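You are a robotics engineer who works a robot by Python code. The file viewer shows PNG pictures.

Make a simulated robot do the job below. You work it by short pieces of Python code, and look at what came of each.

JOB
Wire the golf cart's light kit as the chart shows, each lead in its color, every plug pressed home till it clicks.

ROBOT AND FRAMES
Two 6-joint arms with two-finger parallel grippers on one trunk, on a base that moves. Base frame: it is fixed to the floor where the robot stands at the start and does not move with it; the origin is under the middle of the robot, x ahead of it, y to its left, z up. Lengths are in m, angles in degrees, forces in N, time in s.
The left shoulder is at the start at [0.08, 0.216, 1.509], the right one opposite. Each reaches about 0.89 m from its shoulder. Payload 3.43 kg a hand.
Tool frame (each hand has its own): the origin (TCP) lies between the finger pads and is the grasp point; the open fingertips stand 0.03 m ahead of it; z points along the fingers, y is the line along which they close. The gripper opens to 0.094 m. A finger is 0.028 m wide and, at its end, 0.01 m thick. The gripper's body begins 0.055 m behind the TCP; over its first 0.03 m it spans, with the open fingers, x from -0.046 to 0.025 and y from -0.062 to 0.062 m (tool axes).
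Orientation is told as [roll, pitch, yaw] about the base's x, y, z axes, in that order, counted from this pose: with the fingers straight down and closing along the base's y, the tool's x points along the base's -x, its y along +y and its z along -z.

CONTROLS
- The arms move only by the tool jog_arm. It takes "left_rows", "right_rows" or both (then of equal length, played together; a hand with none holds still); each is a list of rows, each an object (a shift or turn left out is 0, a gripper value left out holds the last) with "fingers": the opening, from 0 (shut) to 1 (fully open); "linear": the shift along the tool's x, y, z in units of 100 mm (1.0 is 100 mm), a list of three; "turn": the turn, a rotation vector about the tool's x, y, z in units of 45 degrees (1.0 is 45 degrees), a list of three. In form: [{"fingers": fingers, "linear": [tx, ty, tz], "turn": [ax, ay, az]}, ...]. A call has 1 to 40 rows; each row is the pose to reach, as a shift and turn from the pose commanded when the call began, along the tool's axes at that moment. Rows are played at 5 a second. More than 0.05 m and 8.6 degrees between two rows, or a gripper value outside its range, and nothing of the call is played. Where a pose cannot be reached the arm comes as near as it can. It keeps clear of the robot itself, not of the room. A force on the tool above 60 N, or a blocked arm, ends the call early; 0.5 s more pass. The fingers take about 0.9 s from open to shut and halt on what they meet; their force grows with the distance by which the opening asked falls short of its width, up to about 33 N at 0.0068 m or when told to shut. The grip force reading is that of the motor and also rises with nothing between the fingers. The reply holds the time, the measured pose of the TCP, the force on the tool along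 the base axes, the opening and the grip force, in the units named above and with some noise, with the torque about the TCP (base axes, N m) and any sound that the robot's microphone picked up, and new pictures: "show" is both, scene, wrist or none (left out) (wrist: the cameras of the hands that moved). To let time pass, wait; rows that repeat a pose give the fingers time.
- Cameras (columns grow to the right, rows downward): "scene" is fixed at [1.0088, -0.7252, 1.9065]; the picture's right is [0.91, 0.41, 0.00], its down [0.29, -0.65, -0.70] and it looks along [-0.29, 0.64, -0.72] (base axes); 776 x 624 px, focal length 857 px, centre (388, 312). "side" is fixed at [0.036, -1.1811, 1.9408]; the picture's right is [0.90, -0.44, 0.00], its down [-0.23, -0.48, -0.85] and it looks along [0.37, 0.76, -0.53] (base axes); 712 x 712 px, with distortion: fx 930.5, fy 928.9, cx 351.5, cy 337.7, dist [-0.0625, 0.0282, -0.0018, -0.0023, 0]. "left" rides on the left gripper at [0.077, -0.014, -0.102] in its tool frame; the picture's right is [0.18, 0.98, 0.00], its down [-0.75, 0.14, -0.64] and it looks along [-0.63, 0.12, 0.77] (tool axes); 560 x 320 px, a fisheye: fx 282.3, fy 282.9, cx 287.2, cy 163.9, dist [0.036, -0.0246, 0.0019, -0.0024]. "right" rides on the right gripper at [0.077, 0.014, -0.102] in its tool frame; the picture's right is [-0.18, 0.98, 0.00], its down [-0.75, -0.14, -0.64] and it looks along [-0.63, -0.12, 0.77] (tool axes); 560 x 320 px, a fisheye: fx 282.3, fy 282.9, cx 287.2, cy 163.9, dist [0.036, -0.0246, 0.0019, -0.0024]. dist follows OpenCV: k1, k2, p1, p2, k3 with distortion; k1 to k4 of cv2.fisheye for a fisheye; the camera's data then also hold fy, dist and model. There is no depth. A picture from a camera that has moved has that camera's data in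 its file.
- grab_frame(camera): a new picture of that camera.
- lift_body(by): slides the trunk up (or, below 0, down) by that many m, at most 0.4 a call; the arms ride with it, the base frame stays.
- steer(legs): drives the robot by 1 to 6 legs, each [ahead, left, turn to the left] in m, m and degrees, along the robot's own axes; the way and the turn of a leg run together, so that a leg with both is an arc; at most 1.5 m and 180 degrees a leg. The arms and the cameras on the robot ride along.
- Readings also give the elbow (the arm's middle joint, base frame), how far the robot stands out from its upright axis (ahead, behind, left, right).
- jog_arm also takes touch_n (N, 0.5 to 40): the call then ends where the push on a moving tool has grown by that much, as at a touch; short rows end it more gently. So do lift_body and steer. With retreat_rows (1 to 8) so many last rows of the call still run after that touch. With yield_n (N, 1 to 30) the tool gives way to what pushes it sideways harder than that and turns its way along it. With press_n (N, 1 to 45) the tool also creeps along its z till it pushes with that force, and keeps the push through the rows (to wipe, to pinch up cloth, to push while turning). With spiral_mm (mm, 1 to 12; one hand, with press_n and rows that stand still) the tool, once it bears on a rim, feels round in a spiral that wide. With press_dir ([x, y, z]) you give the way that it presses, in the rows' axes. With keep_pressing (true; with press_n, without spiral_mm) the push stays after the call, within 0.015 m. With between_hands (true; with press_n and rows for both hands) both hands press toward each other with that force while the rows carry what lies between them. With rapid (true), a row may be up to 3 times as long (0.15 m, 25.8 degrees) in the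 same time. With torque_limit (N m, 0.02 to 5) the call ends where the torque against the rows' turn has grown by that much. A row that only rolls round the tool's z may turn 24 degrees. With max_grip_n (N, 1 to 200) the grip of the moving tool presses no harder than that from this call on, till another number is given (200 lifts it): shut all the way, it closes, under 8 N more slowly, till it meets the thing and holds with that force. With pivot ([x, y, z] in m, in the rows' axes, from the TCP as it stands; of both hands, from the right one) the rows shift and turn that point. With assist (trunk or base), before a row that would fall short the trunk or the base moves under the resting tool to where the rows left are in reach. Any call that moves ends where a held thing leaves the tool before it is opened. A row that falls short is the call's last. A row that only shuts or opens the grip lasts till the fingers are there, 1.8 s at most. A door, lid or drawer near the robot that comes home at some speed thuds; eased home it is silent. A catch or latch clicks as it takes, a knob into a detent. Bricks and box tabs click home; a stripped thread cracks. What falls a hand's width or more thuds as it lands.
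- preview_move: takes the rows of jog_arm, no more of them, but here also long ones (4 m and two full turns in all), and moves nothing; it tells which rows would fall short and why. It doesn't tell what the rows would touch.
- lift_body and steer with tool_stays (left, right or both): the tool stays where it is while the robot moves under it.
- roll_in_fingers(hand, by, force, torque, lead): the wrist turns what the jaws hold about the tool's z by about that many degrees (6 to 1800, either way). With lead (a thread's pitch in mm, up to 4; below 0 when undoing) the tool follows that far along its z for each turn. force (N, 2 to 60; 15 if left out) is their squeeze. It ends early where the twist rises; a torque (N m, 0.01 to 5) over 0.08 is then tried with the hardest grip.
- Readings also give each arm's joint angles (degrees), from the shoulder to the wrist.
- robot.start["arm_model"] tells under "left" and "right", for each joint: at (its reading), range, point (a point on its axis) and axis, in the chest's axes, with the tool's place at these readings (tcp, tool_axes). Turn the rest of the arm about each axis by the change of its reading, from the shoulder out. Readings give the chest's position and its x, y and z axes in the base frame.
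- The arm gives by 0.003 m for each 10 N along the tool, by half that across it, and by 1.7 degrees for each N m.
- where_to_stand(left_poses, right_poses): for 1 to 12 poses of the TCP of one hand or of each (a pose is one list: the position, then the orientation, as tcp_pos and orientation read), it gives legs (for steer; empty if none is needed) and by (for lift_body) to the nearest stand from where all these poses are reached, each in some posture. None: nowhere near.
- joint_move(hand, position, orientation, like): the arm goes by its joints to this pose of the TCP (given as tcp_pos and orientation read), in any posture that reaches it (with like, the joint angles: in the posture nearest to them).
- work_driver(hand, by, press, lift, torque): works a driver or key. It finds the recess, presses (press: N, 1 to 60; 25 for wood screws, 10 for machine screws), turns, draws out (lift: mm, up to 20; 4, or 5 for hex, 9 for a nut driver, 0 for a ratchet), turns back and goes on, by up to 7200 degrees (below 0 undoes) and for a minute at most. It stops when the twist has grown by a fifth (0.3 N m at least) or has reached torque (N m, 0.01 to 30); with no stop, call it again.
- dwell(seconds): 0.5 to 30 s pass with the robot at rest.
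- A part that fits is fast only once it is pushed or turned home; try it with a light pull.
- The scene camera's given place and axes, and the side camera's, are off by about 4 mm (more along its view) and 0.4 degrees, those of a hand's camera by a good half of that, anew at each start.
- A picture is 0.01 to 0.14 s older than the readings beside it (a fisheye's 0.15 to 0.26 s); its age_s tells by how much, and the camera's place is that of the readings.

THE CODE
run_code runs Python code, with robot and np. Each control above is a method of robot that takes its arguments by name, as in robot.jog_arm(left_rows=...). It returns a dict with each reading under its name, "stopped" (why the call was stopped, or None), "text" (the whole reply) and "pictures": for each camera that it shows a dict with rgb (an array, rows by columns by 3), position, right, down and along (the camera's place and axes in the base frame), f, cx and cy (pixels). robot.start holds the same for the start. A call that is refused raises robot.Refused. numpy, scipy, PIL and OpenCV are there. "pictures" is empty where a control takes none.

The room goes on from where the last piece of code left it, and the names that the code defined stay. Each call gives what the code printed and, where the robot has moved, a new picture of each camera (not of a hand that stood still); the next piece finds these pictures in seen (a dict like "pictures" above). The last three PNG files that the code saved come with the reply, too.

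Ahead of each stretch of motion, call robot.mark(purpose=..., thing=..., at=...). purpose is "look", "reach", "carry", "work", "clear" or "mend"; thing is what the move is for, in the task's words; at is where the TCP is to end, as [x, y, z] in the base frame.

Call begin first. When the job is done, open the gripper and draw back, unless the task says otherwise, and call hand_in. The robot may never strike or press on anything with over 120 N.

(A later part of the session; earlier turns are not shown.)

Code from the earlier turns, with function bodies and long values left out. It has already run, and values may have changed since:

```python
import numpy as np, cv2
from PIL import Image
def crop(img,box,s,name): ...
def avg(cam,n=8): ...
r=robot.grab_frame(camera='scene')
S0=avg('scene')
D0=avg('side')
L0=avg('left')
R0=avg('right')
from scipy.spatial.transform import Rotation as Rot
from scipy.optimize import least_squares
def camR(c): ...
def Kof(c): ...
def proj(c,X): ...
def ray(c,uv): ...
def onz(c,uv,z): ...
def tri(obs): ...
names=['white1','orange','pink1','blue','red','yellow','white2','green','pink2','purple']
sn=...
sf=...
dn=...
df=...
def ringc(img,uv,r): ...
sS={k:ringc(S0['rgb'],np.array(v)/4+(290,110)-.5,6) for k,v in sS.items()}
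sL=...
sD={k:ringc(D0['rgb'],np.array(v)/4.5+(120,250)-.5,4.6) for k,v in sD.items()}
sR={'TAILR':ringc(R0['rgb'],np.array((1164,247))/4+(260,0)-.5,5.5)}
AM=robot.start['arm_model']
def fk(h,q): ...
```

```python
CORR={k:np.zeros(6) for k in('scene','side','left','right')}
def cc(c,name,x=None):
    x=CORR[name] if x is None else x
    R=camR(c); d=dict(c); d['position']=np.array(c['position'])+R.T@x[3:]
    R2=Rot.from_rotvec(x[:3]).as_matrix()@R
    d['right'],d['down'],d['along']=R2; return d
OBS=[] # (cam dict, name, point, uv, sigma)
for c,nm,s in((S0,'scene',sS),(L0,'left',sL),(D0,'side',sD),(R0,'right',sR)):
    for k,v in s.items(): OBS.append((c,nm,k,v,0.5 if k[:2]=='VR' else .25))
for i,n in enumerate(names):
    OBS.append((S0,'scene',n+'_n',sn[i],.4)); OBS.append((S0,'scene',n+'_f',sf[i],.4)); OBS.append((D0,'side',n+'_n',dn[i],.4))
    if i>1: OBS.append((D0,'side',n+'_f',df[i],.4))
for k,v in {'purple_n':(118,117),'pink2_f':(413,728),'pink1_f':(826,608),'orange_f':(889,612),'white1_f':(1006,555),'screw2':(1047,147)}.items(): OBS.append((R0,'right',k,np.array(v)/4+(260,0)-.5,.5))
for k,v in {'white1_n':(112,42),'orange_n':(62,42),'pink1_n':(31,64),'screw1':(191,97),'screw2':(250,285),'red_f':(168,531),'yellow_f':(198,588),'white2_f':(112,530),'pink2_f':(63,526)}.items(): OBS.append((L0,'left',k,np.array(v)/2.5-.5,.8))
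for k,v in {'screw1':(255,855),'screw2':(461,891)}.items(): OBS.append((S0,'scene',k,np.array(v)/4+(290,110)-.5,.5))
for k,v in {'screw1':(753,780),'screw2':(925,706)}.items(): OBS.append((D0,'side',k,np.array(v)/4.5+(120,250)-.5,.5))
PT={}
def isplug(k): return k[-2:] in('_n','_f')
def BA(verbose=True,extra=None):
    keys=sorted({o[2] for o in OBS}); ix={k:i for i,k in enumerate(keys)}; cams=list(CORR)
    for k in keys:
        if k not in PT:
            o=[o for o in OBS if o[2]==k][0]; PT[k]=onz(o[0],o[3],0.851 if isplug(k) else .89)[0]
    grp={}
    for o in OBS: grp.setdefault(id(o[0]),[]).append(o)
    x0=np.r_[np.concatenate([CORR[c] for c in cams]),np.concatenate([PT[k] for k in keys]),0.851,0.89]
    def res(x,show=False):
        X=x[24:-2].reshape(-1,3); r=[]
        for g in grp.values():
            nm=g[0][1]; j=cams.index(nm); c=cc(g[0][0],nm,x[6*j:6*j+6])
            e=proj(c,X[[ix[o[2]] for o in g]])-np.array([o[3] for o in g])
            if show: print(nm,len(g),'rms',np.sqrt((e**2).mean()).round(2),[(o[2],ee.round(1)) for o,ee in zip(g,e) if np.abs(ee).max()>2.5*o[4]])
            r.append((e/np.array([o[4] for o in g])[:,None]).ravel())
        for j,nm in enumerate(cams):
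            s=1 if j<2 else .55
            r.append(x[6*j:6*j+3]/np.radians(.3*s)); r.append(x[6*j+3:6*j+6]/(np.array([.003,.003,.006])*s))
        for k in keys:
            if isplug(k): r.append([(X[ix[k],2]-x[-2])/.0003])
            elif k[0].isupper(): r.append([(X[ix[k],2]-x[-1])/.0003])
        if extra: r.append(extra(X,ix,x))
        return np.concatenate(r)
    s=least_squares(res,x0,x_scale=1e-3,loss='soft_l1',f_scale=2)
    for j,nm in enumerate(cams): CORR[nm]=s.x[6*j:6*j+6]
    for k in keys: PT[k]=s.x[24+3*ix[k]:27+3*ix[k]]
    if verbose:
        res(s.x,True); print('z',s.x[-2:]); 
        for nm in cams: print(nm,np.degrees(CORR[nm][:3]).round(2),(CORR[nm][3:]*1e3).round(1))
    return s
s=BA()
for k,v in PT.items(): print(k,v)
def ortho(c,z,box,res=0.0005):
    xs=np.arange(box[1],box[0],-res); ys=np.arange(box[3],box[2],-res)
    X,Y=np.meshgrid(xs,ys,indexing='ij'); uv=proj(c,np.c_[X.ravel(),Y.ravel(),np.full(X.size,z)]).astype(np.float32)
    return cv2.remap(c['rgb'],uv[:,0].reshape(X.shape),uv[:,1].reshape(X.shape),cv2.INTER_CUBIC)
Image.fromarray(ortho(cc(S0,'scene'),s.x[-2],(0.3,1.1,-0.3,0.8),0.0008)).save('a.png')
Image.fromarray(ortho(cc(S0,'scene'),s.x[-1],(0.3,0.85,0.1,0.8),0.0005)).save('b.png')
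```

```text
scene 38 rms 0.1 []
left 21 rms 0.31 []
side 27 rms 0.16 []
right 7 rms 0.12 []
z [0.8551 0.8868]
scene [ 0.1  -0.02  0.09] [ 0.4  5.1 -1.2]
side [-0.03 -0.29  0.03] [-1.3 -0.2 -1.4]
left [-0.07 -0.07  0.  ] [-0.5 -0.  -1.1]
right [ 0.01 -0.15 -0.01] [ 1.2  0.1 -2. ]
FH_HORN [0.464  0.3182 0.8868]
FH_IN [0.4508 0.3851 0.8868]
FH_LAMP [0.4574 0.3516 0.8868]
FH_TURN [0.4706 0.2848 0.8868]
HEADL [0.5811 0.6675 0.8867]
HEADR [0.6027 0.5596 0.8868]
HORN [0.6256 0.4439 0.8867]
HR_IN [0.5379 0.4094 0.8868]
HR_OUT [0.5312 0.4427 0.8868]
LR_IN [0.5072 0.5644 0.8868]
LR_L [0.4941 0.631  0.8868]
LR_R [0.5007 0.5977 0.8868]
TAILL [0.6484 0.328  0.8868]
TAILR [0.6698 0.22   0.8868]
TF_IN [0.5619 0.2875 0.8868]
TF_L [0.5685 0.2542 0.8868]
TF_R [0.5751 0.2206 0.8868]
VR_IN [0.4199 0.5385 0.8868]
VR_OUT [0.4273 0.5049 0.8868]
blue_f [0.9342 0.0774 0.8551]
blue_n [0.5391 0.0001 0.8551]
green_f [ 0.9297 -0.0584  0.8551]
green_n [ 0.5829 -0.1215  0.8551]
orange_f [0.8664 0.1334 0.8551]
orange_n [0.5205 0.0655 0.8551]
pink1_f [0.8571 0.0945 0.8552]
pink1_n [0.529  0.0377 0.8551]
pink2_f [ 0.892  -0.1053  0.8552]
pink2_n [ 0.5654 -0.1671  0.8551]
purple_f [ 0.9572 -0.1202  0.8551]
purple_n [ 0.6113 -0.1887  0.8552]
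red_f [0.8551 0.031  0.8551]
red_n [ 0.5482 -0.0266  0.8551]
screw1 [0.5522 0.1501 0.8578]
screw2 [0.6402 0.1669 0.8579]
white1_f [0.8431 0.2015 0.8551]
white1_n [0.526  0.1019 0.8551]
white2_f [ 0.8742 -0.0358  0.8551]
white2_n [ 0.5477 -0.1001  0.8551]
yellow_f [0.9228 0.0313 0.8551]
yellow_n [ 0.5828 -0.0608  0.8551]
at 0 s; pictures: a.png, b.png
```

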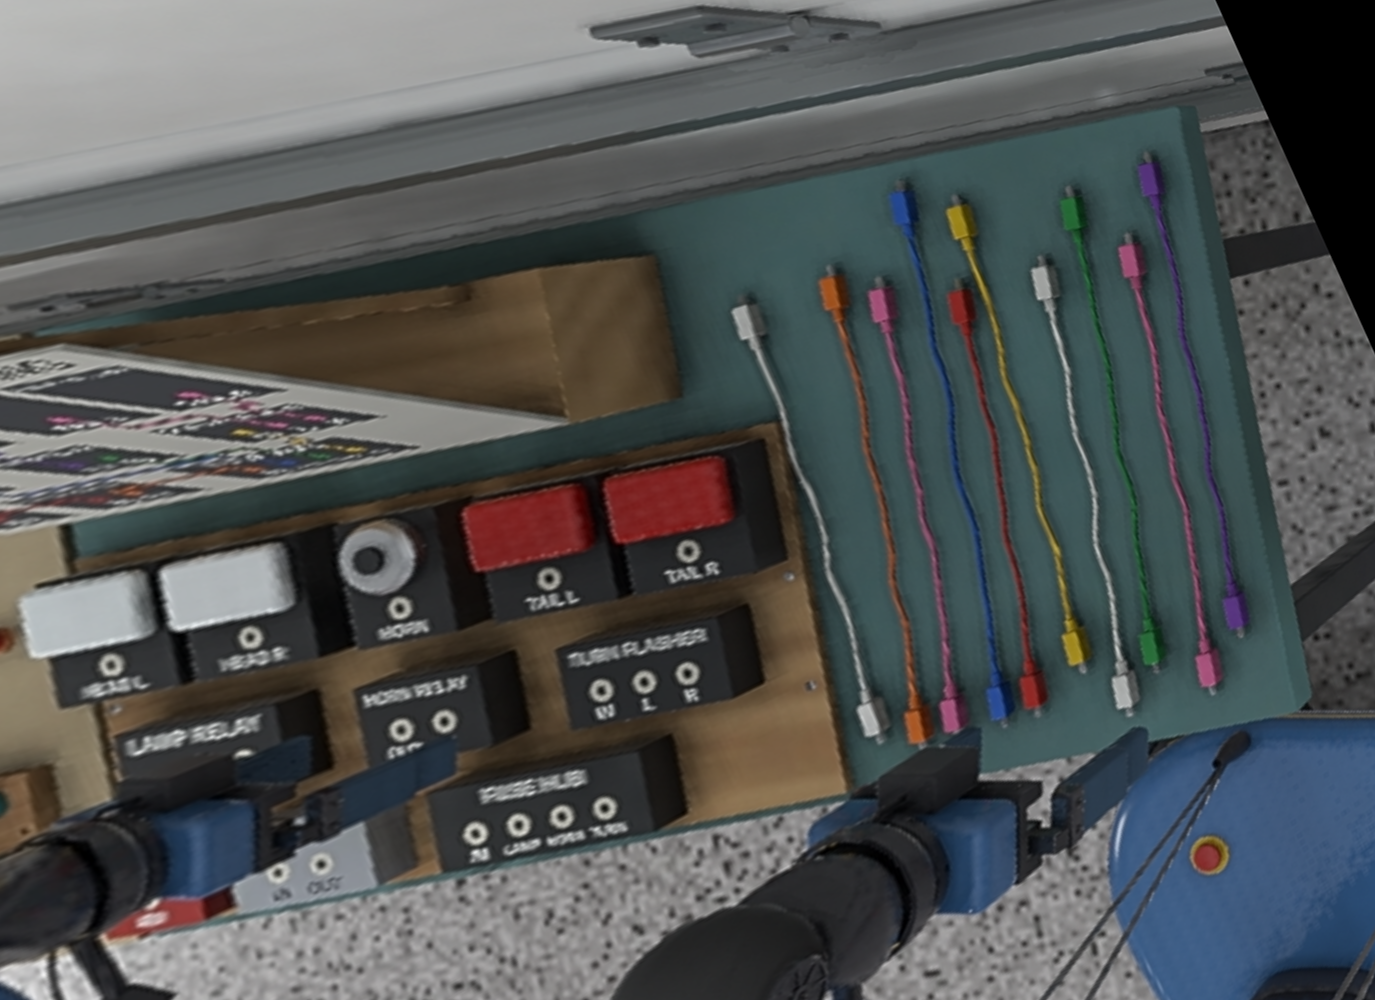

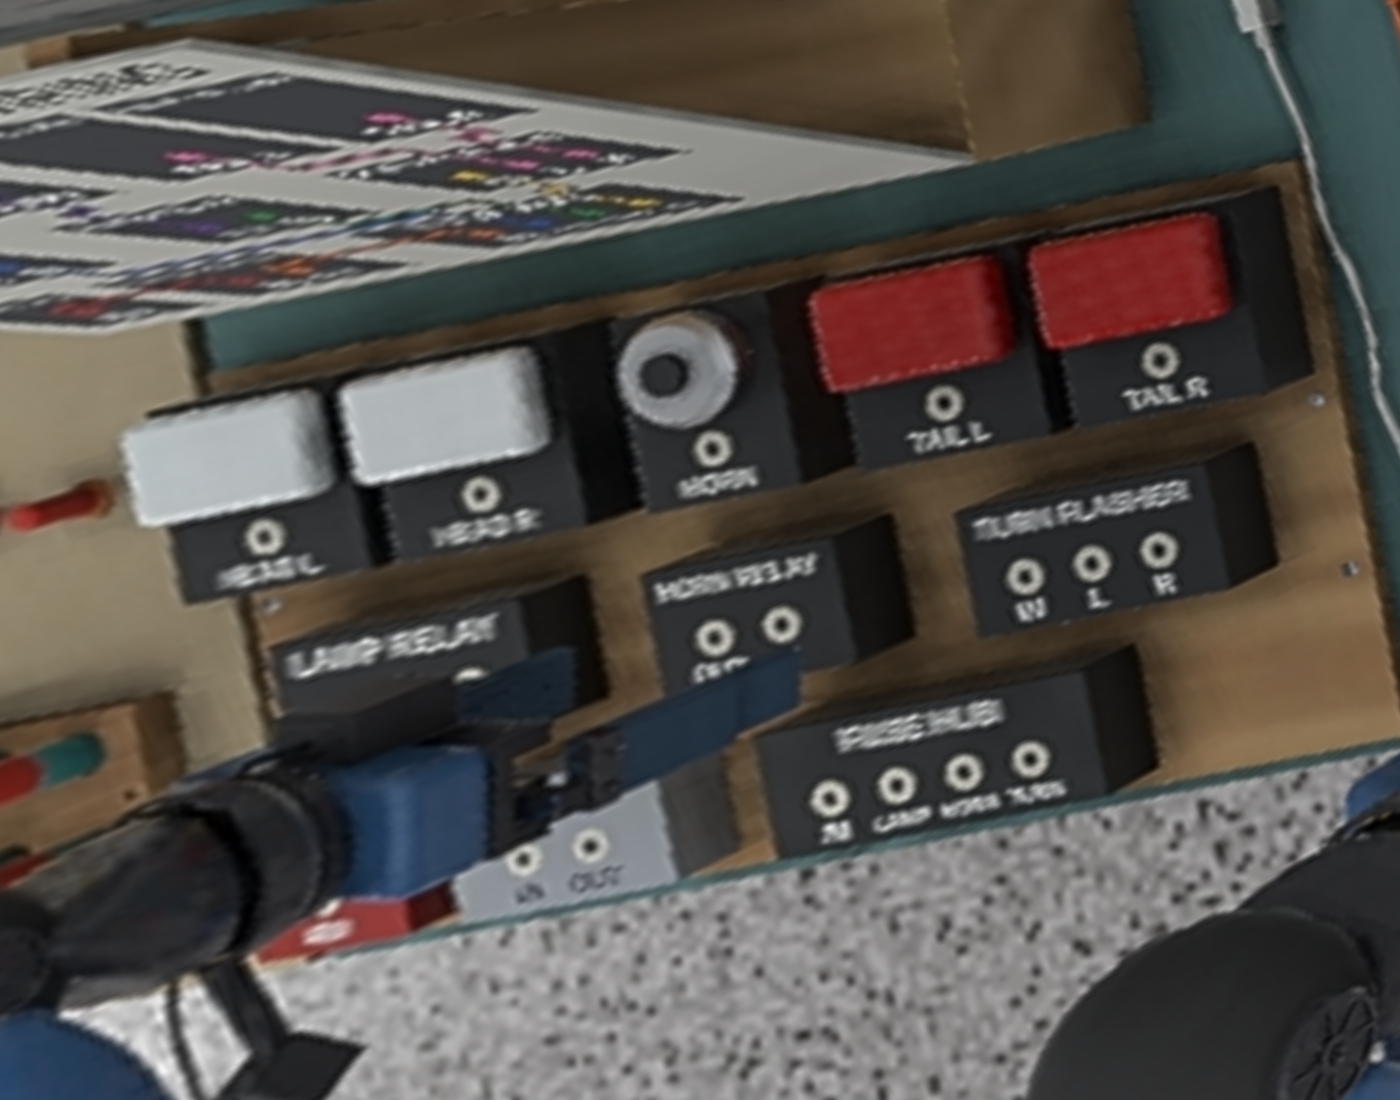

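```python
TH=np.arctan2(*( (PT['TAILR']-PT['HEADL'])[[0,1]]*[1,-1])); print(np.degrees(TH))
RT=Rot.from_euler('z',TH).as_matrix()
def T2W(p): return np.array(p,float)@RT.T
def W2T(p): return np.array(p,float)@RT
Sc=cc(S0,'scene'); Dc=cc(D0,'side')
for k,v in PT.items(): print(k,W2T(v))
print('estop',tri([(Sc,(178,438)),(Dc,(91,706))])); print('rod foot',tri([(Sc,(221,472)),(Dc,(161,697))]))
zb=tri([(Sc,(178,438)),(Dc,(91,706))])[0][2]-0.02
print('base outline',onz(Sc,[(240,435),(225,410),(190,396),(120,393),(230,500),(170,565),(110,603),(60,600),(20,565)],zb))
print('table corners',W2T(onz(Sc,[(221,507),(574,577),(301,322)],0.848)))
print('legs (side cam, on floor)',W2T(onz(Dc,[(175,587),(155,569),(273,537),(255,520)],0)))
print('leg tops',W2T(tri([(Sc,(272,530)),(Dc,(372,580))])[0]))
print('stand',W2T(onz(Sc,[(505,326),(574,335)],0.848)), W2T(tri([(Sc,(615,27)),(Dc,(291,149))])[0]),W2T(tri([(Sc,(602,169)),(Dc,(411,208))])[0]),W2T(tri([(Sc,(537,140)),(Dc,(258,257))])[0]))
print('battery',W2T(onz(Dc,[(120+96/4.5-.5,250+279/4.5-.5)],.887)),W2T(onz(Sc,[(290+398/4-.5,110+100/4-.5)],.887)))
def Ry(a): return Rot.from_euler('y',a,degrees=True).as_matrix()
def Rz(a): return Rot.from_euler('z',a,degrees=True).as_matrix()
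def Rx(a): return Rot.from_euler('x',a,degrees=True).as_matrix()
R00=np.diag([-1.,1,-1])
def ori2R(o): return Rot.from_euler('xyz',o,degrees=True).as_matrix()@R00
def R2ori(R): return Rot.from_matrix(R@R00).as_euler('xyz',degrees=True)
def toolR(tilt,yaw=0,roll=0): # table frame; tilt>0: fingers point forward
    return RT@Rz(yaw)@Rx(roll)@Ry(-tilt)@R00
def ik(h,p,R,base,zc):
    # base: x,y,heading(deg) world
    Rb=Rz(base[2]); pc=Rb.T@(np.array(p)-[base[0],base[1],zc]); Rc=Rb.T@R
    s=1 if h=='left' else -1
    w=pc-0.205*Rc[:,2]-[0.0797,s*0.2157,0]
    az=np.degrees(np.arctan2(w[1],w[0])); r=np.hypot(w[0],w[1]); d=np.linalg.norm(w)
    l1=np.hypot(.037,.3622); l2=np.hypot(.037,.3176); a1=np.degrees(np.arctan2(.037,.3622)); a2=np.degrees(np.arctan2(.037,.3176))
    c=(d*d-l1*l1-l2*l2)/(2*l1*l2)
    if abs(c)>1: return None
    e=np.arccos(c); j4=np.degrees(e)+a1+a2
    j2=np.degrees(np.arctan2(r,-w[2])-np.arctan2(l2*np.sin(e),l1+l2*np.cos(e)))-a1
    Rf=Rz(az)@Ry(-(j2+j4)); M=Rf.T@Rc@R00   # = Rz(j5) Ry(-j6) Rz(j7)
    a,b,c=Rot.from_matrix(M).as_euler('ZYZ',degrees=True)
    return np.array([s*az,j2,0,j4,a,-b,c])
for h in('left','right'):
    q=ik(h,robot.start[h+'_tcp_pos'],ori2R(robot.start[h+'_orientation']),(0,0,0),1.5084); print(q)
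q=ik('right',[.5,0,1],toolR(-30,20),(0,0,0),1.45); print(q,fk('right',q)[:2],toolR(-30,20))
```

```text
11.20351865396232
FH_HORN [0.5169 0.222  0.8868]
FH_IN [0.517  0.2902 0.8868]
FH_LAMP [0.517  0.2561 0.8868]
FH_TURN [0.5169 0.1879 0.8868]
HEADL [0.6997 0.5418 0.8867]
HEADR [0.6999 0.4318 0.8868]
HORN [0.6999 0.3138 0.8867]
HR_IN [0.6071 0.2971 0.8868]
HR_OUT [0.6071 0.3311 0.8868]
LR_IN [0.6072 0.4551 0.8868]
LR_L [0.6073 0.523  0.8868]
LR_R [0.6073 0.489  0.8868]
TAILL [0.6998 0.1958 0.8868]
TAILR [0.6997 0.0857 0.8868]
TF_IN [0.607  0.1729 0.8868]
TF_L [0.607  0.1389 0.8868]
TF_R [0.607  0.1047 0.8868]
VR_IN [0.5166 0.4466 0.8868]
VR_OUT [0.5173 0.4122 0.8868]
blue_f [ 0.9315 -0.1055  0.8551]
blue_n [ 0.5288 -0.1046  0.8551]
green_f [ 0.9006 -0.2379  0.8551]
green_n [ 0.5481 -0.2325  0.8551]
orange_f [ 0.8758 -0.0375  0.8551]
orange_n [ 0.5233 -0.0369  0.8551]
pink1_f [ 0.8591 -0.0738  0.8552]
pink1_n [ 0.5263 -0.0658  0.8551]
pink2_f [ 0.8545 -0.2766  0.8552]
pink2_n [ 0.5221 -0.2738  0.8551]
purple_f [ 0.9156 -0.3038  0.8551]
purple_n [ 0.563  -0.3039  0.8552]
red_f [ 0.8448 -0.1357  0.8551]
red_n [ 0.5326 -0.1327  0.8551]
screw1 [0.5709 0.04   0.8578]
screw2 [0.6605 0.0393 0.8579]
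white1_f [0.8662 0.0338 0.8551]
white1_n [ 0.5358 -0.0023  0.8551]
white2_f [ 0.8506 -0.205   0.8551]
white2_n [ 0.5178 -0.2046  0.8551]
yellow_f [ 0.9112 -0.1486  0.8551]
yellow_n [ 0.5599 -0.1729  0.8551]
estop (array([0.0861, 0.144 , 0.2736]), [array([ 0. , -0.2]), array([0.1, 0.1])])
rod foot (array([0.2248, 0.1072, 0.269 ]), [array([-0. ,  0.1]), array([-0., -0.])])
base outline [[ 0.2031  0.2216  0.2536]
 [ 0.1317  0.2704  0.2536]
 [ 0.0307  0.272   0.2536]
 [-0.1312  0.2092  0.2536]
 [ 0.2745  0.0608  0.2536]
 [ 0.2426 -0.1244  0.2536]
 [ 0.1798 -0.2439  0.2536]
 [ 0.0838 -0.2802  0.2536]
 [-0.0423 -0.2529  0.2536]]
table corners [[ 0.4776 -0.3379  0.848 ]
 [ 0.9695 -0.332   0.848 ]
 [ 0.4816  0.0311  0.848 ]]
legs (side cam, on floor) [[0.5118 0.558  0.    ]
 [0.499  0.6521 0.    ]
 [0.836  0.5596 0.    ]
 [0.8325 0.6526 0.    ]]
leg tops [ 0.5253 -0.2895  0.7322]
stand [[0.8202 0.1004 0.848 ]
 [0.9355 0.106  0.848 ]] [0.9206 0.524  1.1856] [0.9213 0.1037 1.1884] [0.8173 0.5222 0.9407]
battery [[0.5189 0.5462 0.887 ]] [[0.5151 0.5501 0.887 ]]
[ 17.6287  22.7908   0.      76.6305  -0.0966 -99.3911 -17.6444]
[  -2.5623   32.2251    0.       81.4744    0.     -113.6995   -2.5623]
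[ -27.8864   38.6732    0.       55.6761    2.0068 -124.2914    4.0044] (array([ 0.4946,  0.0105, -0.4498]), array([[-0.7878, -0.4158, -0.4545],
       [-0.3601,  0.9095, -0.2079],
       [ 0.4998, -0.0001, -0.8662]])) [[-0.7407 -0.5181 -0.4277]
 [-0.4487  0.8553 -0.259 ]
 [ 0.5     0.     -0.866 ]]
at 0 s; pictures: none, as the robot has not moved
```

```python
_ik=ik
def ik(h,p,R,base,zc):
    q=_ik(h,p,R,base,zc)
    if q is not None and h=='right': q[4]*=-1; q[6]*=-1
    return q
q=ik('right',[.5,0,1],toolR(-30,20,10),(0,0,0),1.45); print(fk('right',q)[0],np.abs(fk('right',q)[1]-toolR(-30,20,10)).max())
LIM=np.array(AM['right']['range'])
def margin(q):
    if q is None: return -99
    m=np.minimum(q-LIM[:,0],LIM[:,1]-q); m[2]=99; m[3]=min(q[3]-22,147-q[3]); return m.min()
def baseT(u,v,psi=0): p=T2W([u,v,0]); return (p[0],p[1],np.degrees(TH)+psi)
def pickpose(n,al=45):
    R=toolR(-al); tip=PT[n+'_n']+T2W([0.0,0,0.0045]); return tip-0.03*R[:,2],R
for u in(0.12,0.17,0.21):
  for zc in(1.505,1.46,1.42,1.38):
    print('u',u,'zc',zc,[ (dv,int(margin(ik('right',*pickpose('pink1'),baseT(u,-0.066+0.216+dv),zc)))) for dv in(0,.05,.1,.15,.2,.25,.3,.35,.4)])
print(ik('right',*pickpose('pink1'),baseT(.17,-0.066+0.216+.1),1.45))
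```

```text
[ 0.5001  0.     -0.4498] 0.0002445176784239278
u 0.12 zc 1.505 [(0, -99), (0.05, -99), (0.1, -99), (0.15, -99), (0.2, -99), (0.25, -99), (0.3, -99), (0.35, -99), (0.4, -99)]
u 0.12 zc 1.46 [(0, -2), (0.05, -1), (0.1, 0), (0.15, 4), (0.2, -99), (0.25, -99), (0.3, -99), (0.35, -99), (0.4, -99)]
u 0.12 zc 1.42 [(0, -12), (0.05, -11), (0.1, -9), (0.15, -6), (0.2, -2), (0.25, 4), (0.3, -99), (0.35, -99), (0.4, -99)]
u 0.12 zc 1.38 [(0, -20), (0.05, -19), (0.1, -18), (0.15, -15), (0.2, -11), (0.25, -6), (0.3, 2), (0.35, -99), (0.4, -99)]
u 0.17 zc 1.505 [(0, 1), (0.05, 2), (0.1, 4), (0.15, 8), (0.2, -2), (0.25, -99), (0.3, -99), (0.35, -99), (0.4, -99)]
u 0.17 zc 1.46 [(0, -8), (0.05, -8), (0.1, -6), (0.15, -3), (0.2, 0), (0.25, 6), (0.3, -99), (0.35, -99), (0.4, -99)]
u 0.17 zc 1.42 [(0, -17), (0.05, -16), (0.1, -14), (0.15, -12), (0.2, -8), (0.25, -3), (0.3, 2), (0.35, -99), (0.4, -99)]
u 0.17 zc 1.38 [(0, -24), (0.05, -23), (0.1, -22), (0.15, -19), (0.2, -16), (0.25, -11), (0.3, -6), (0.35, 1), (0.4, -99)]
u 0.21 zc 1.505 [(0, -2), (0.05, -1), (0.1, 0), (0.15, 2), (0.2, 7), (0.25, 9), (0.3, -99), (0.35, -99), (0.4, -99)]
u 0.21 zc 1.46 [(0, -11), (0.05, -11), (0.1, -9), (0.15, -6), (0.2, -3), (0.25, 1), (0.3, 7), (0.35, -99), (0.4, -99)]
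u 0.21 zc 1.42 [(0, -19), (0.05, -18), (0.1, -17), (0.15, -14), (0.2, -11), (0.25, -6), (0.3, -1), (0.35, 5), (0.4, -99)]
u 0.21 zc 1.38 [(0, -26), (0.05, -26), (0.1, -24), (0.15, -21), (0.2, -18), (0.25, -13), (0.3, -8), (0.35, -3), (0.4, 5)]
[  12.7426   18.0686    0.       61.9707  -10.8241 -123.8475  -15.1638]
at 0 s; pictures: none, as the robot has not moved
```

```python
def mm(q): return '  --  ' if q is None else '%3d/%3d'%(q[3],-q[5])
for al in(45,41):
  for u,v,zc in((.17,.05,1.505),(.17,.05,1.48),(.19,.05,1.505),(.19,.09,1.505),(.17,.09,1.49)):
    print(al,u,v,zc,[n[:3]+' '+mm(ik('right',*pickpose(n,al),baseT(u,v),zc)) for n in names])
def inspose(k,tilt,yaw=0,dz=0):
    R=toolR(tilt,yaw); tip=PT[k]+[0,0,0.012+dz]; return tip-0.03*R[:,2],R
for k in('TAILR','TAILL','HORN','TF_IN','HR_IN','LR_IN','VR_OUT'): print(k,[ik('left',*inspose(k,35),baseT(.18,.07),zc) for zc in(1.505,1.45)])
for k in('TF_R','TF_L','HR_OUT','FH_TURN','FH_HORN','FH_LAMP','FH_IN'): print(k,[ik('right',*inspose(k,47),baseT(.18,.07),zc) for zc in(1.505,1.45)])
crop(R0['rgb'],(0,0,560,320),2.5,'a.png')
```

```text
45 0.17 0.05 1.505 ['whi  26/101', 'ora  40/108', 'pin  42/110', 'blu  44/111', 'red  44/111', 'yel  30/105', 'whi  49/113', 'gre  34/107', 'pin  43/110', 'pur   --  ']
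45 0.17 0.05 1.48 ['whi  41/111', 'ora  51/115', 'pin  52/117', 'blu  54/118', 'red  54/118', 'yel  43/114', 'whi  58/119', 'gre  47/115', 'pin  53/117', 'pur  31/107']
45 0.19 0.05 1.505 ['whi  38/107', 'ora  48/111', 'pin  50/112', 'blu  52/114', 'red  51/114', 'yel  41/110', 'whi  56/115', 'gre  44/111', 'pin  51/113', 'pur  27/103']
45 0.19 0.09 1.505 ['whi  44/110', 'ora  52/113', 'pin  52/114', 'blu  53/115', 'red  52/114', 'yel  40/110', 'whi  54/114', 'gre  41/109', 'pin  46/110', 'pur   --  ']
45 0.17 0.09 1.49 ['whi  43/111', 'ora  51/115', 'pin  51/116', 'blu  52/116', 'red  50/116', 'yel  38/111', 'whi  53/116', 'gre  39/110', 'pin  45/112', 'pur   --  ']
41 0.17 0.05 1.505 ['whi  40/105', 'ora  50/109', 'pin  51/111', 'blu  53/112', 'red  53/112', 'yel  43/108', 'whi  57/113', 'gre  46/109', 'pin  52/111', 'pur  30/101']
41 0.17 0.05 1.48 ['whi  51/112', 'ora  58/115', 'pin  60/116', 'blu  61/118', 'red  61/118', 'yel  52/115', 'whi  65/119', 'gre  55/116', 'pin  60/116', 'pur  43/110']
41 0.19 0.05 1.505 ['whi  48/108', 'ora  56/111', 'pin  58/112', 'blu  59/114', 'red  59/114', 'yel  51/111', 'whi  63/115', 'gre  53/112', 'pin  58/112', 'pur  41/106']
41 0.19 0.09 1.505 ['whi  53/110', 'ora  59/113', 'pin  60/114', 'blu  60/114', 'red  59/114', 'yel  50/111', 'whi  61/114', 'gre  50/110', 'pin  55/110', 'pur  34/102']
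41 0.17 0.09 1.49 ['whi  52/112', 'ora  58/115', 'pin  59/116', 'blu  59/116', 'red  58/116', 'yel  48/112', 'whi  60/116', 'gre  49/111', 'pin  53/112', 'pur  31/103']
TAILR [array([-33.2332,   2.0001,   0.    ,  85.098 , -21.6034, -58.626 ,  39.8723]), array([-33.2332,   1.2988,   0.    ,  95.8029, -19.8199, -67.9872,  35.9166])]
TAILL [array([-16.4168,  -5.4601,   0.    ,  93.1781, -11.5025, -54.3824,  20.3276]), array([-16.4168,  -6.0624,   0.    , 103.6729, -10.3821, -64.0963,  18.1449])]
HORN [array([  5.265 ,  -7.2691,   0.    ,  94.9555,   3.7857, -52.8604,  -6.6046]), array([  5.265 ,  -7.8768,   0.    , 105.4342,   3.3952, -62.7122,  -5.8748])]
TF_IN [array([-27.9606, -17.5503,   0.    , 103.8845, -18.9088, -56.0852,  34.3211]), array([-27.9606, -18.3786,   0.    , 114.4256, -17.215 , -65.3225,  30.8717])]
HR_IN [array([  3.0624, -21.8349,   0.    , 106.979 ,   2.2856, -50.205 ,  -3.9727]), array([  3.0624, -22.8598,   0.    , 117.6044,   2.0318, -59.7987,  -3.5317])]
LR_IN [array([ 38.5314, -12.7   ,   0.    ,  99.943 ,  24.1575, -60.8188, -45.4528]), array([ 38.5314, -13.3802,   0.    , 110.4235,  22.3744, -69.8268, -41.1968])]
VR_OUT [array([ 45.8634, -27.4997,   0.    , 110.5117,  28.3011, -60.2568, -55.1286]), array([ 45.8634, -28.8829,   0.    , 121.2756,  26.2397, -68.6001, -50.3676])]
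TF_R [array([-54.9842,  -6.3601,   0.    ,  88.167 , -44.2328, -59.1655,  70.7483]), array([-54.9842,  -7.8575,   0.    ,  99.6414, -40.7668, -66.5331,  63.1773])]
TF_L [array([-58.3406,  -1.8225,   0.    ,  83.464 , -45.1644, -61.3847,  73.6007]), array([-58.3406,  -3.3576,   0.    ,  95.1185, -41.9137, -68.7322,  65.9173])]
HR_OUT [array([-69.7889,  34.7672,   0.    ,  29.8657, -53.4923, -58.6352,  96.7543]), array([-69.7889,  27.556 ,   0.    ,  53.3111, -47.3032, -69.0401,  82.8306])]
FH_TURN [array([-75.6506,  -0.1936,   0.    ,  81.6758, -47.5715, -73.7236,  86.4862]), array([-75.6506,  -1.7606,   0.    ,  93.4194, -45.8859, -80.7097,  78.8926])]
FH_HORN [array([-76.9288,   5.2977,   0.    ,  75.238 , -47.8199, -74.0204,  88.0994]), array([-76.9288,   3.5423,   0.    ,  87.4067, -46.1383, -81.1362,  80.3084])]
FH_LAMP [array([-77.9923,  11.1425,   0.    ,  67.7044, -48.196 , -73.6682,  90.1349]), array([-77.9923,   9.0299,   0.    ,  80.5997, -46.4092, -80.9927,  82.0177])]
FH_IN [array([-78.9045,  17.5667,   0.    ,  58.6095, -48.785 , -72.565 ,  92.8418]), array([-78.9045,  14.8141,   0.    ,  72.7879, -46.7338, -80.2611,  84.1455])]
at 0 s; pictures: a.png
```

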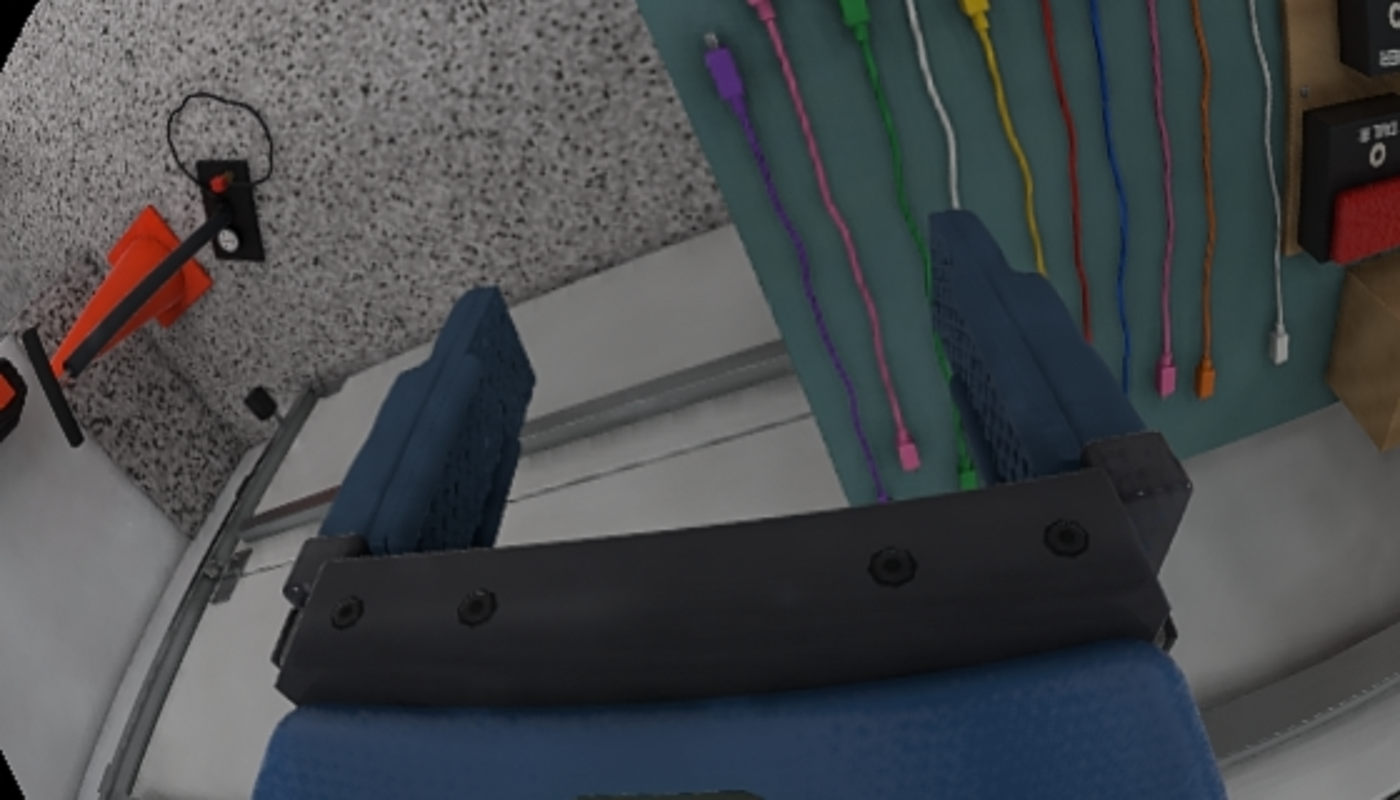

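```python
def boxc(c,R,hs):
    return np.array([c+R@(np.array([i,j,k])*hs) for i in(-1,1) for j in(-1,1) for k in(-1,1)])
EDG=[(0,1),(2,3),(4,5),(6,7),(0,2),(1,3),(4,6),(5,7),(0,4),(1,5),(2,6),(3,7)]
def overlay(c,box,s,boxes=(),pts=(),lines=(),gain=1.0):
    im=np.array(Image.fromarray(c['rgb']).crop(box).resize((int((box[2]-box[0])*s),int((box[3]-box[1])*s)),Image.BICUBIC))
    if gain!=1: im=(255*(im/255.)**(1/gain)).astype(np.uint8)
    f=lambda X:((proj(c,X)-box[:2]+.5)*s-.5)
    for b in boxes:
        p=f(b)
        for i,j in EDG: cv2.line(im,tuple((p[i]*16).astype(int)),tuple((p[j]*16).astype(int)),(255,255,0),1,cv2.LINE_AA,4)
    for l in lines:
        p=f(l); cv2.polylines(im,[(p*16).astype(np.int32)],False,(0,255,255),1,cv2.LINE_AA,4)
    for X in pts:
        p=f(X)[0]; cv2.drawMarker(im,(int(round(p[0])),int(round(p[1]))),(0,255,0),cv2.MARKER_CROSS,9,1)
    return im
def fingers(p,R,gap): return [boxc(p+R@[0,s*(gap/2+.005),.01],R,np.array([.014,.005,.02])) for s in(-1,1)]
st=robot.start
pR,RR=np.array(st['right_tcp_pos']),ori2R(st['right_orientation']); pL,RL=np.array(st['left_tcp_pos']),ori2R(st['left_orientation'])
a=overlay(cc(R0,'right'),(110,70,470,230),4,fingers(pR,RR,.094),gain=1.5); b=overlay(cc(L0,'left'),(110,70,470,230),4,fingers(pL,RL,.094),gain=1.5)
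Image.fromarray(np.vstack([a,b])).save('a.png')
a=overlay(Dc,(365,320,455,450),7,fingers(pR,RR,.094),gain=1.4); b=overlay(Sc,(205,310,310,440),7,fingers(pR,RR,.094),gain=1.4)
Image.fromarray(np.hstack([a,b])).save('b.png')
a=overlay(Sc,(245,420,325,510),12,[boxc(PT[n+'_n'],RT,np.array([.013,.007,.007])) for n in('pink2',)],lines=[[PT['green_n']+RT@[-.013,0,0],PT['green_n']+RT@[-.023,0,0]]],gain=1.3)
Image.fromarray(a).save('c.png')
```

```text
at 0 s; pictures: a.png, b.png, c.png
```

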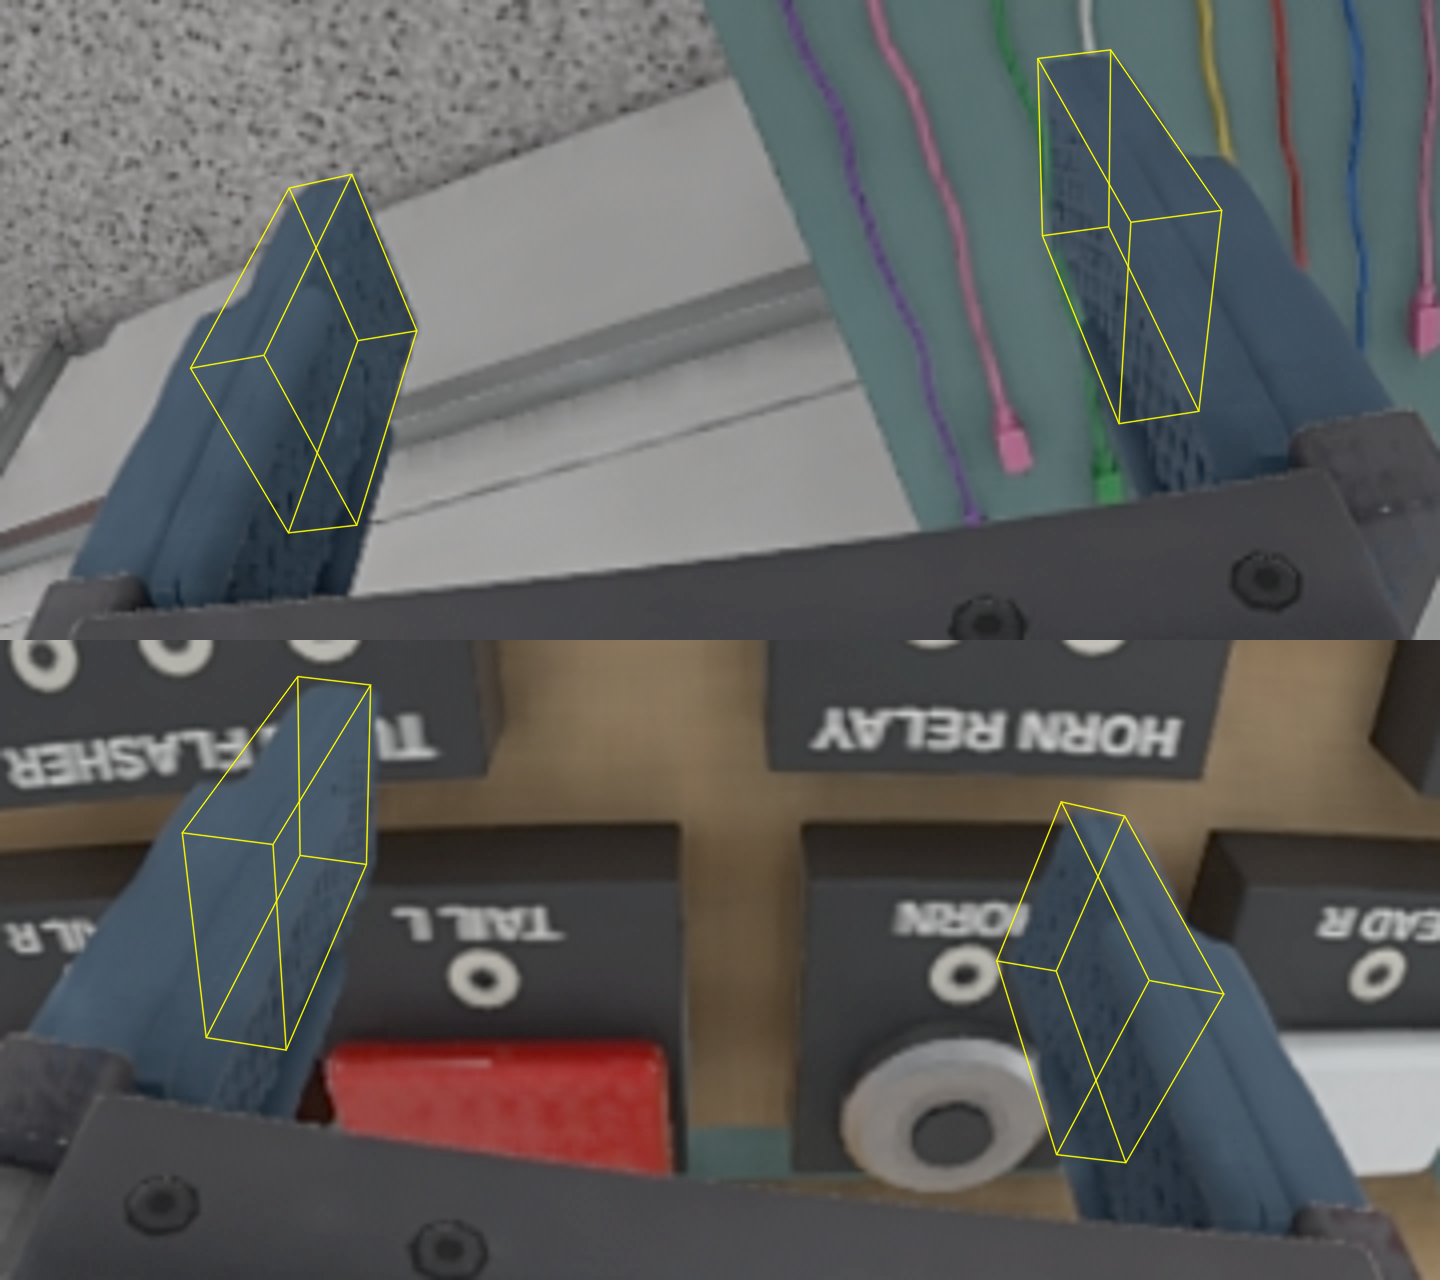

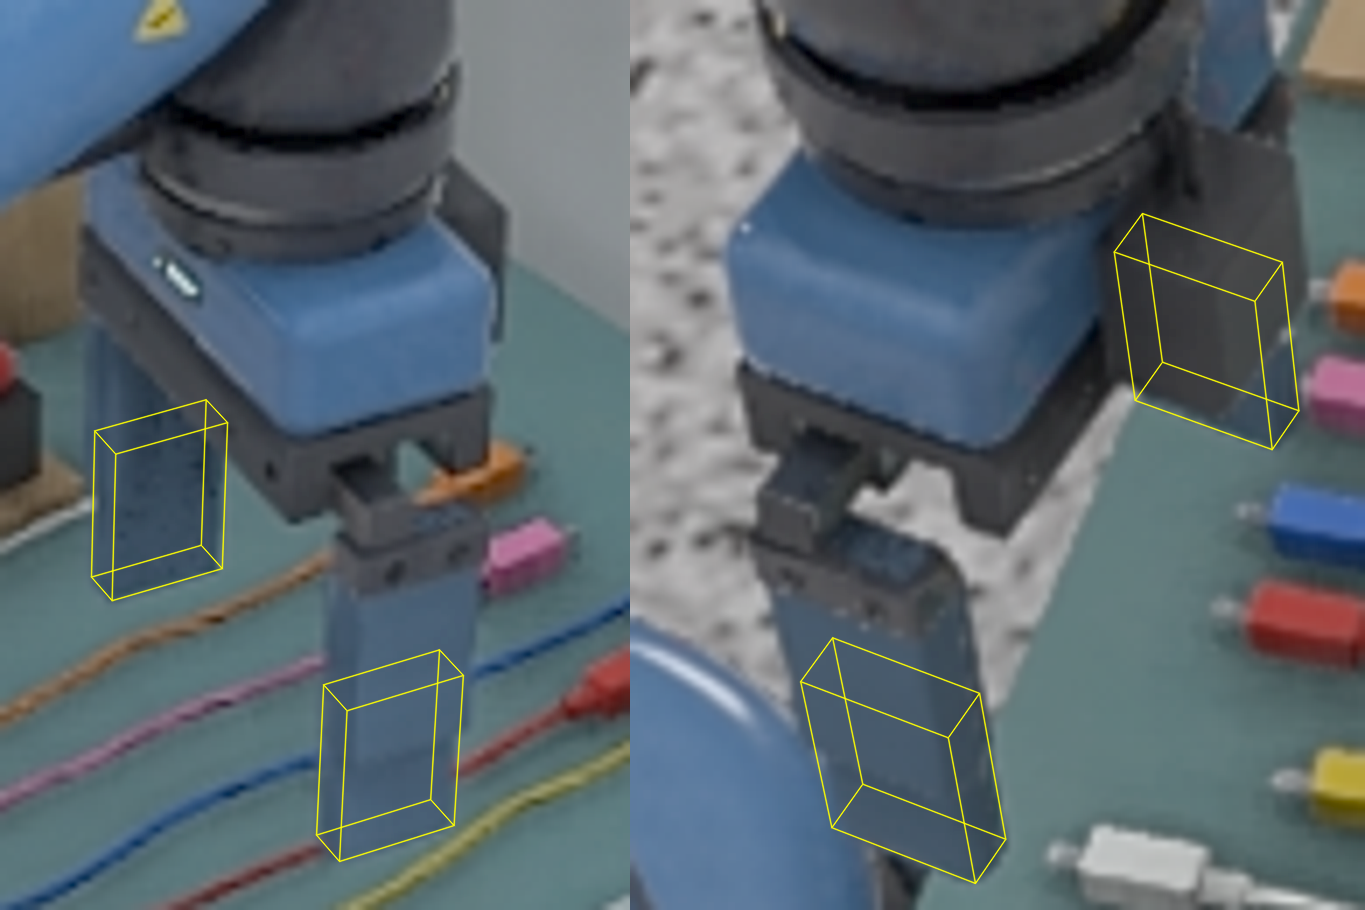

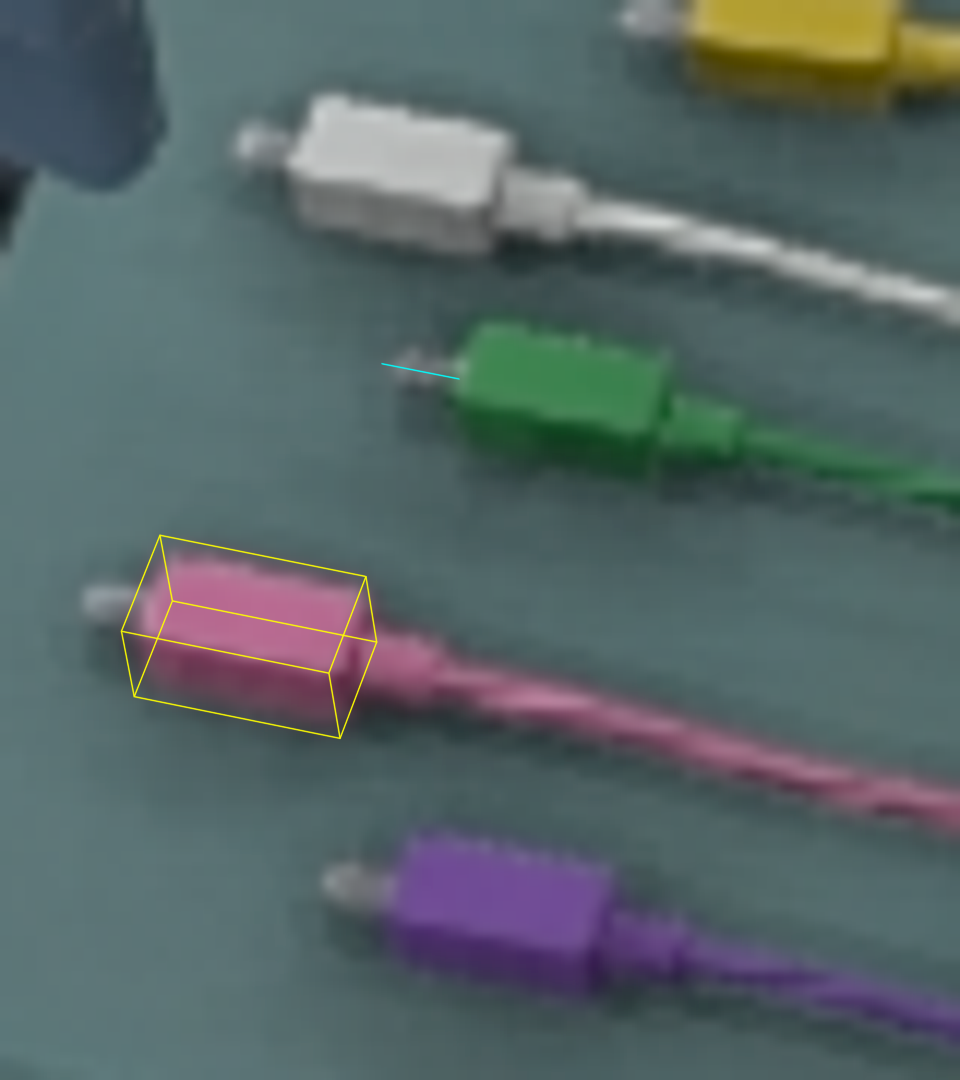

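```python
from scipy.spatial.transform import Slerp, RotationSpline
from scipy.interpolate import CubicSpline, PchipInterpolator
ST={'r':robot.start}; LOG=[]
def upd(r,show=True):
    ST['r']=r; LOG.append({k:v for k,v in r.items() if k!='pictures'})
    if show: rep(r)
    return r
def pose(h,r=None):
    r=r or ST['r']; return np.array(r[h+'_tcp_pos'],float),ori2R(r[h+'_orientation'])
def tipT(h,r=None):
    p,R=pose(h,r); return W2T(p+0.03*R[:,2])
def basenow(): return tuple(ST['r']['robot x, y, heading']),ST['r']['chest position'][2]
def rep(r):
    std=('time_s','left_','right_','trunk travel','robot x','stands out','chest ')
    ex=[l for l in r['text'].split('\n') if not l.startswith(std)]
    b=r['robot x, y, heading']
    print('t',r['time_s'],'stopped:',r['stopped'],ex,'base',W2T([b[0],b[1],0])[:2],round(b[2]-np.degrees(TH),1),'zc',r['chest position'][2])
    for h in('left','right'):
        p,R=pose(h,r)
        print(' ',h[0],'tip',tipT(h,r),'ori',R2ori(RT.T@R).round(1),'F',W2T(r[h+'_force']).round(1),'gap',r[h+'_finger_gap'],r[h+'_finger_force'],'q',np.round(r[h+'_joint angles']).astype(int))
def drive(u,v,psi=0,**kw):
    b,_=basenow(); t=baseT(u,v,psi); d=Rz(b[2]).T@[t[0]-b[0],t[1]-b[1],0]; a=t[2]-b[2]
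    if abs(a)<0.7: a=0
    d=Rz(-a/2)@d
    return upd(robot.steer(legs=[[float(d[0]),float(d[1]),float(a)]],**kw))
robot.mark(purpose='reach',thing='pink lead',at=[float(x) for x in pickpose('pink2')[0]])
r=drive(0.175,0.06)
print(r['text'])
```

```text
t 2.5 stopped: None [] base [0.1747 0.0571] 0.2 zc 1.5088
  l tip [0.7217 0.4291 0.9711] ori [0.  0.  0.3] F [-0.8  0.3  0.4] gap 0.094 0.0 q [  18   23    0   77    0 -100  -18]
  r tip [ 0.7825 -0.1289  1.0826] ori [0.  0.  0.2] F [0.5 0.6 1.1] gap 0.0939 0.2 q [  -3   32    0   82    0 -114    3]
time_s: 2.5
left_tcp_pos: [0.6246, 0.5612, 1.0011]
left_orientation: [0.0, 0.0, 11.5]
left_force: [-0.8, 0.1, 0.4]
left_ft_torque: [0.01, -0.01, 0.01]
left_finger_gap: 0.094
left_finger_force: 0.0
left_joint angles: [17.8, 22.7, 0.0, 76.9, 0.0, -99.6, -17.8]
left_elbow: [0.3437, 0.404, 1.1891]
right_tcp_pos: [0.7926, 0.0256, 1.1126]
right_orientation: [0.0, 0.0, 11.4]
right_force: [0.4, 0.7, 1.1]
right_ft_torque: [-0.03, 0.01, 0.01]
right_finger_gap: 0.0939
right_finger_force: 0.2
right_joint angles: [-2.6, 32.0, 0.0, 82.0, 0.0, -114.0, 2.6]
right_elbow: [0.4947, -0.0451, 1.2193]
trunk travel left (down, up): [-0.84, 0.0]
robot x, y, heading: [0.1603, 0.09, 11.4]
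stands out: [0.653, 0.342, 0.427, 0.37]
chest position: [0.1576, 0.0914, 1.5088]
chest axes: [[0.9798, 0.2002, 0.0008], [-0.2002, 0.9798, 0.0008], [-0.0006, -0.001, 1.0]]
at 3 s; pictures: scene, right, left, side
```

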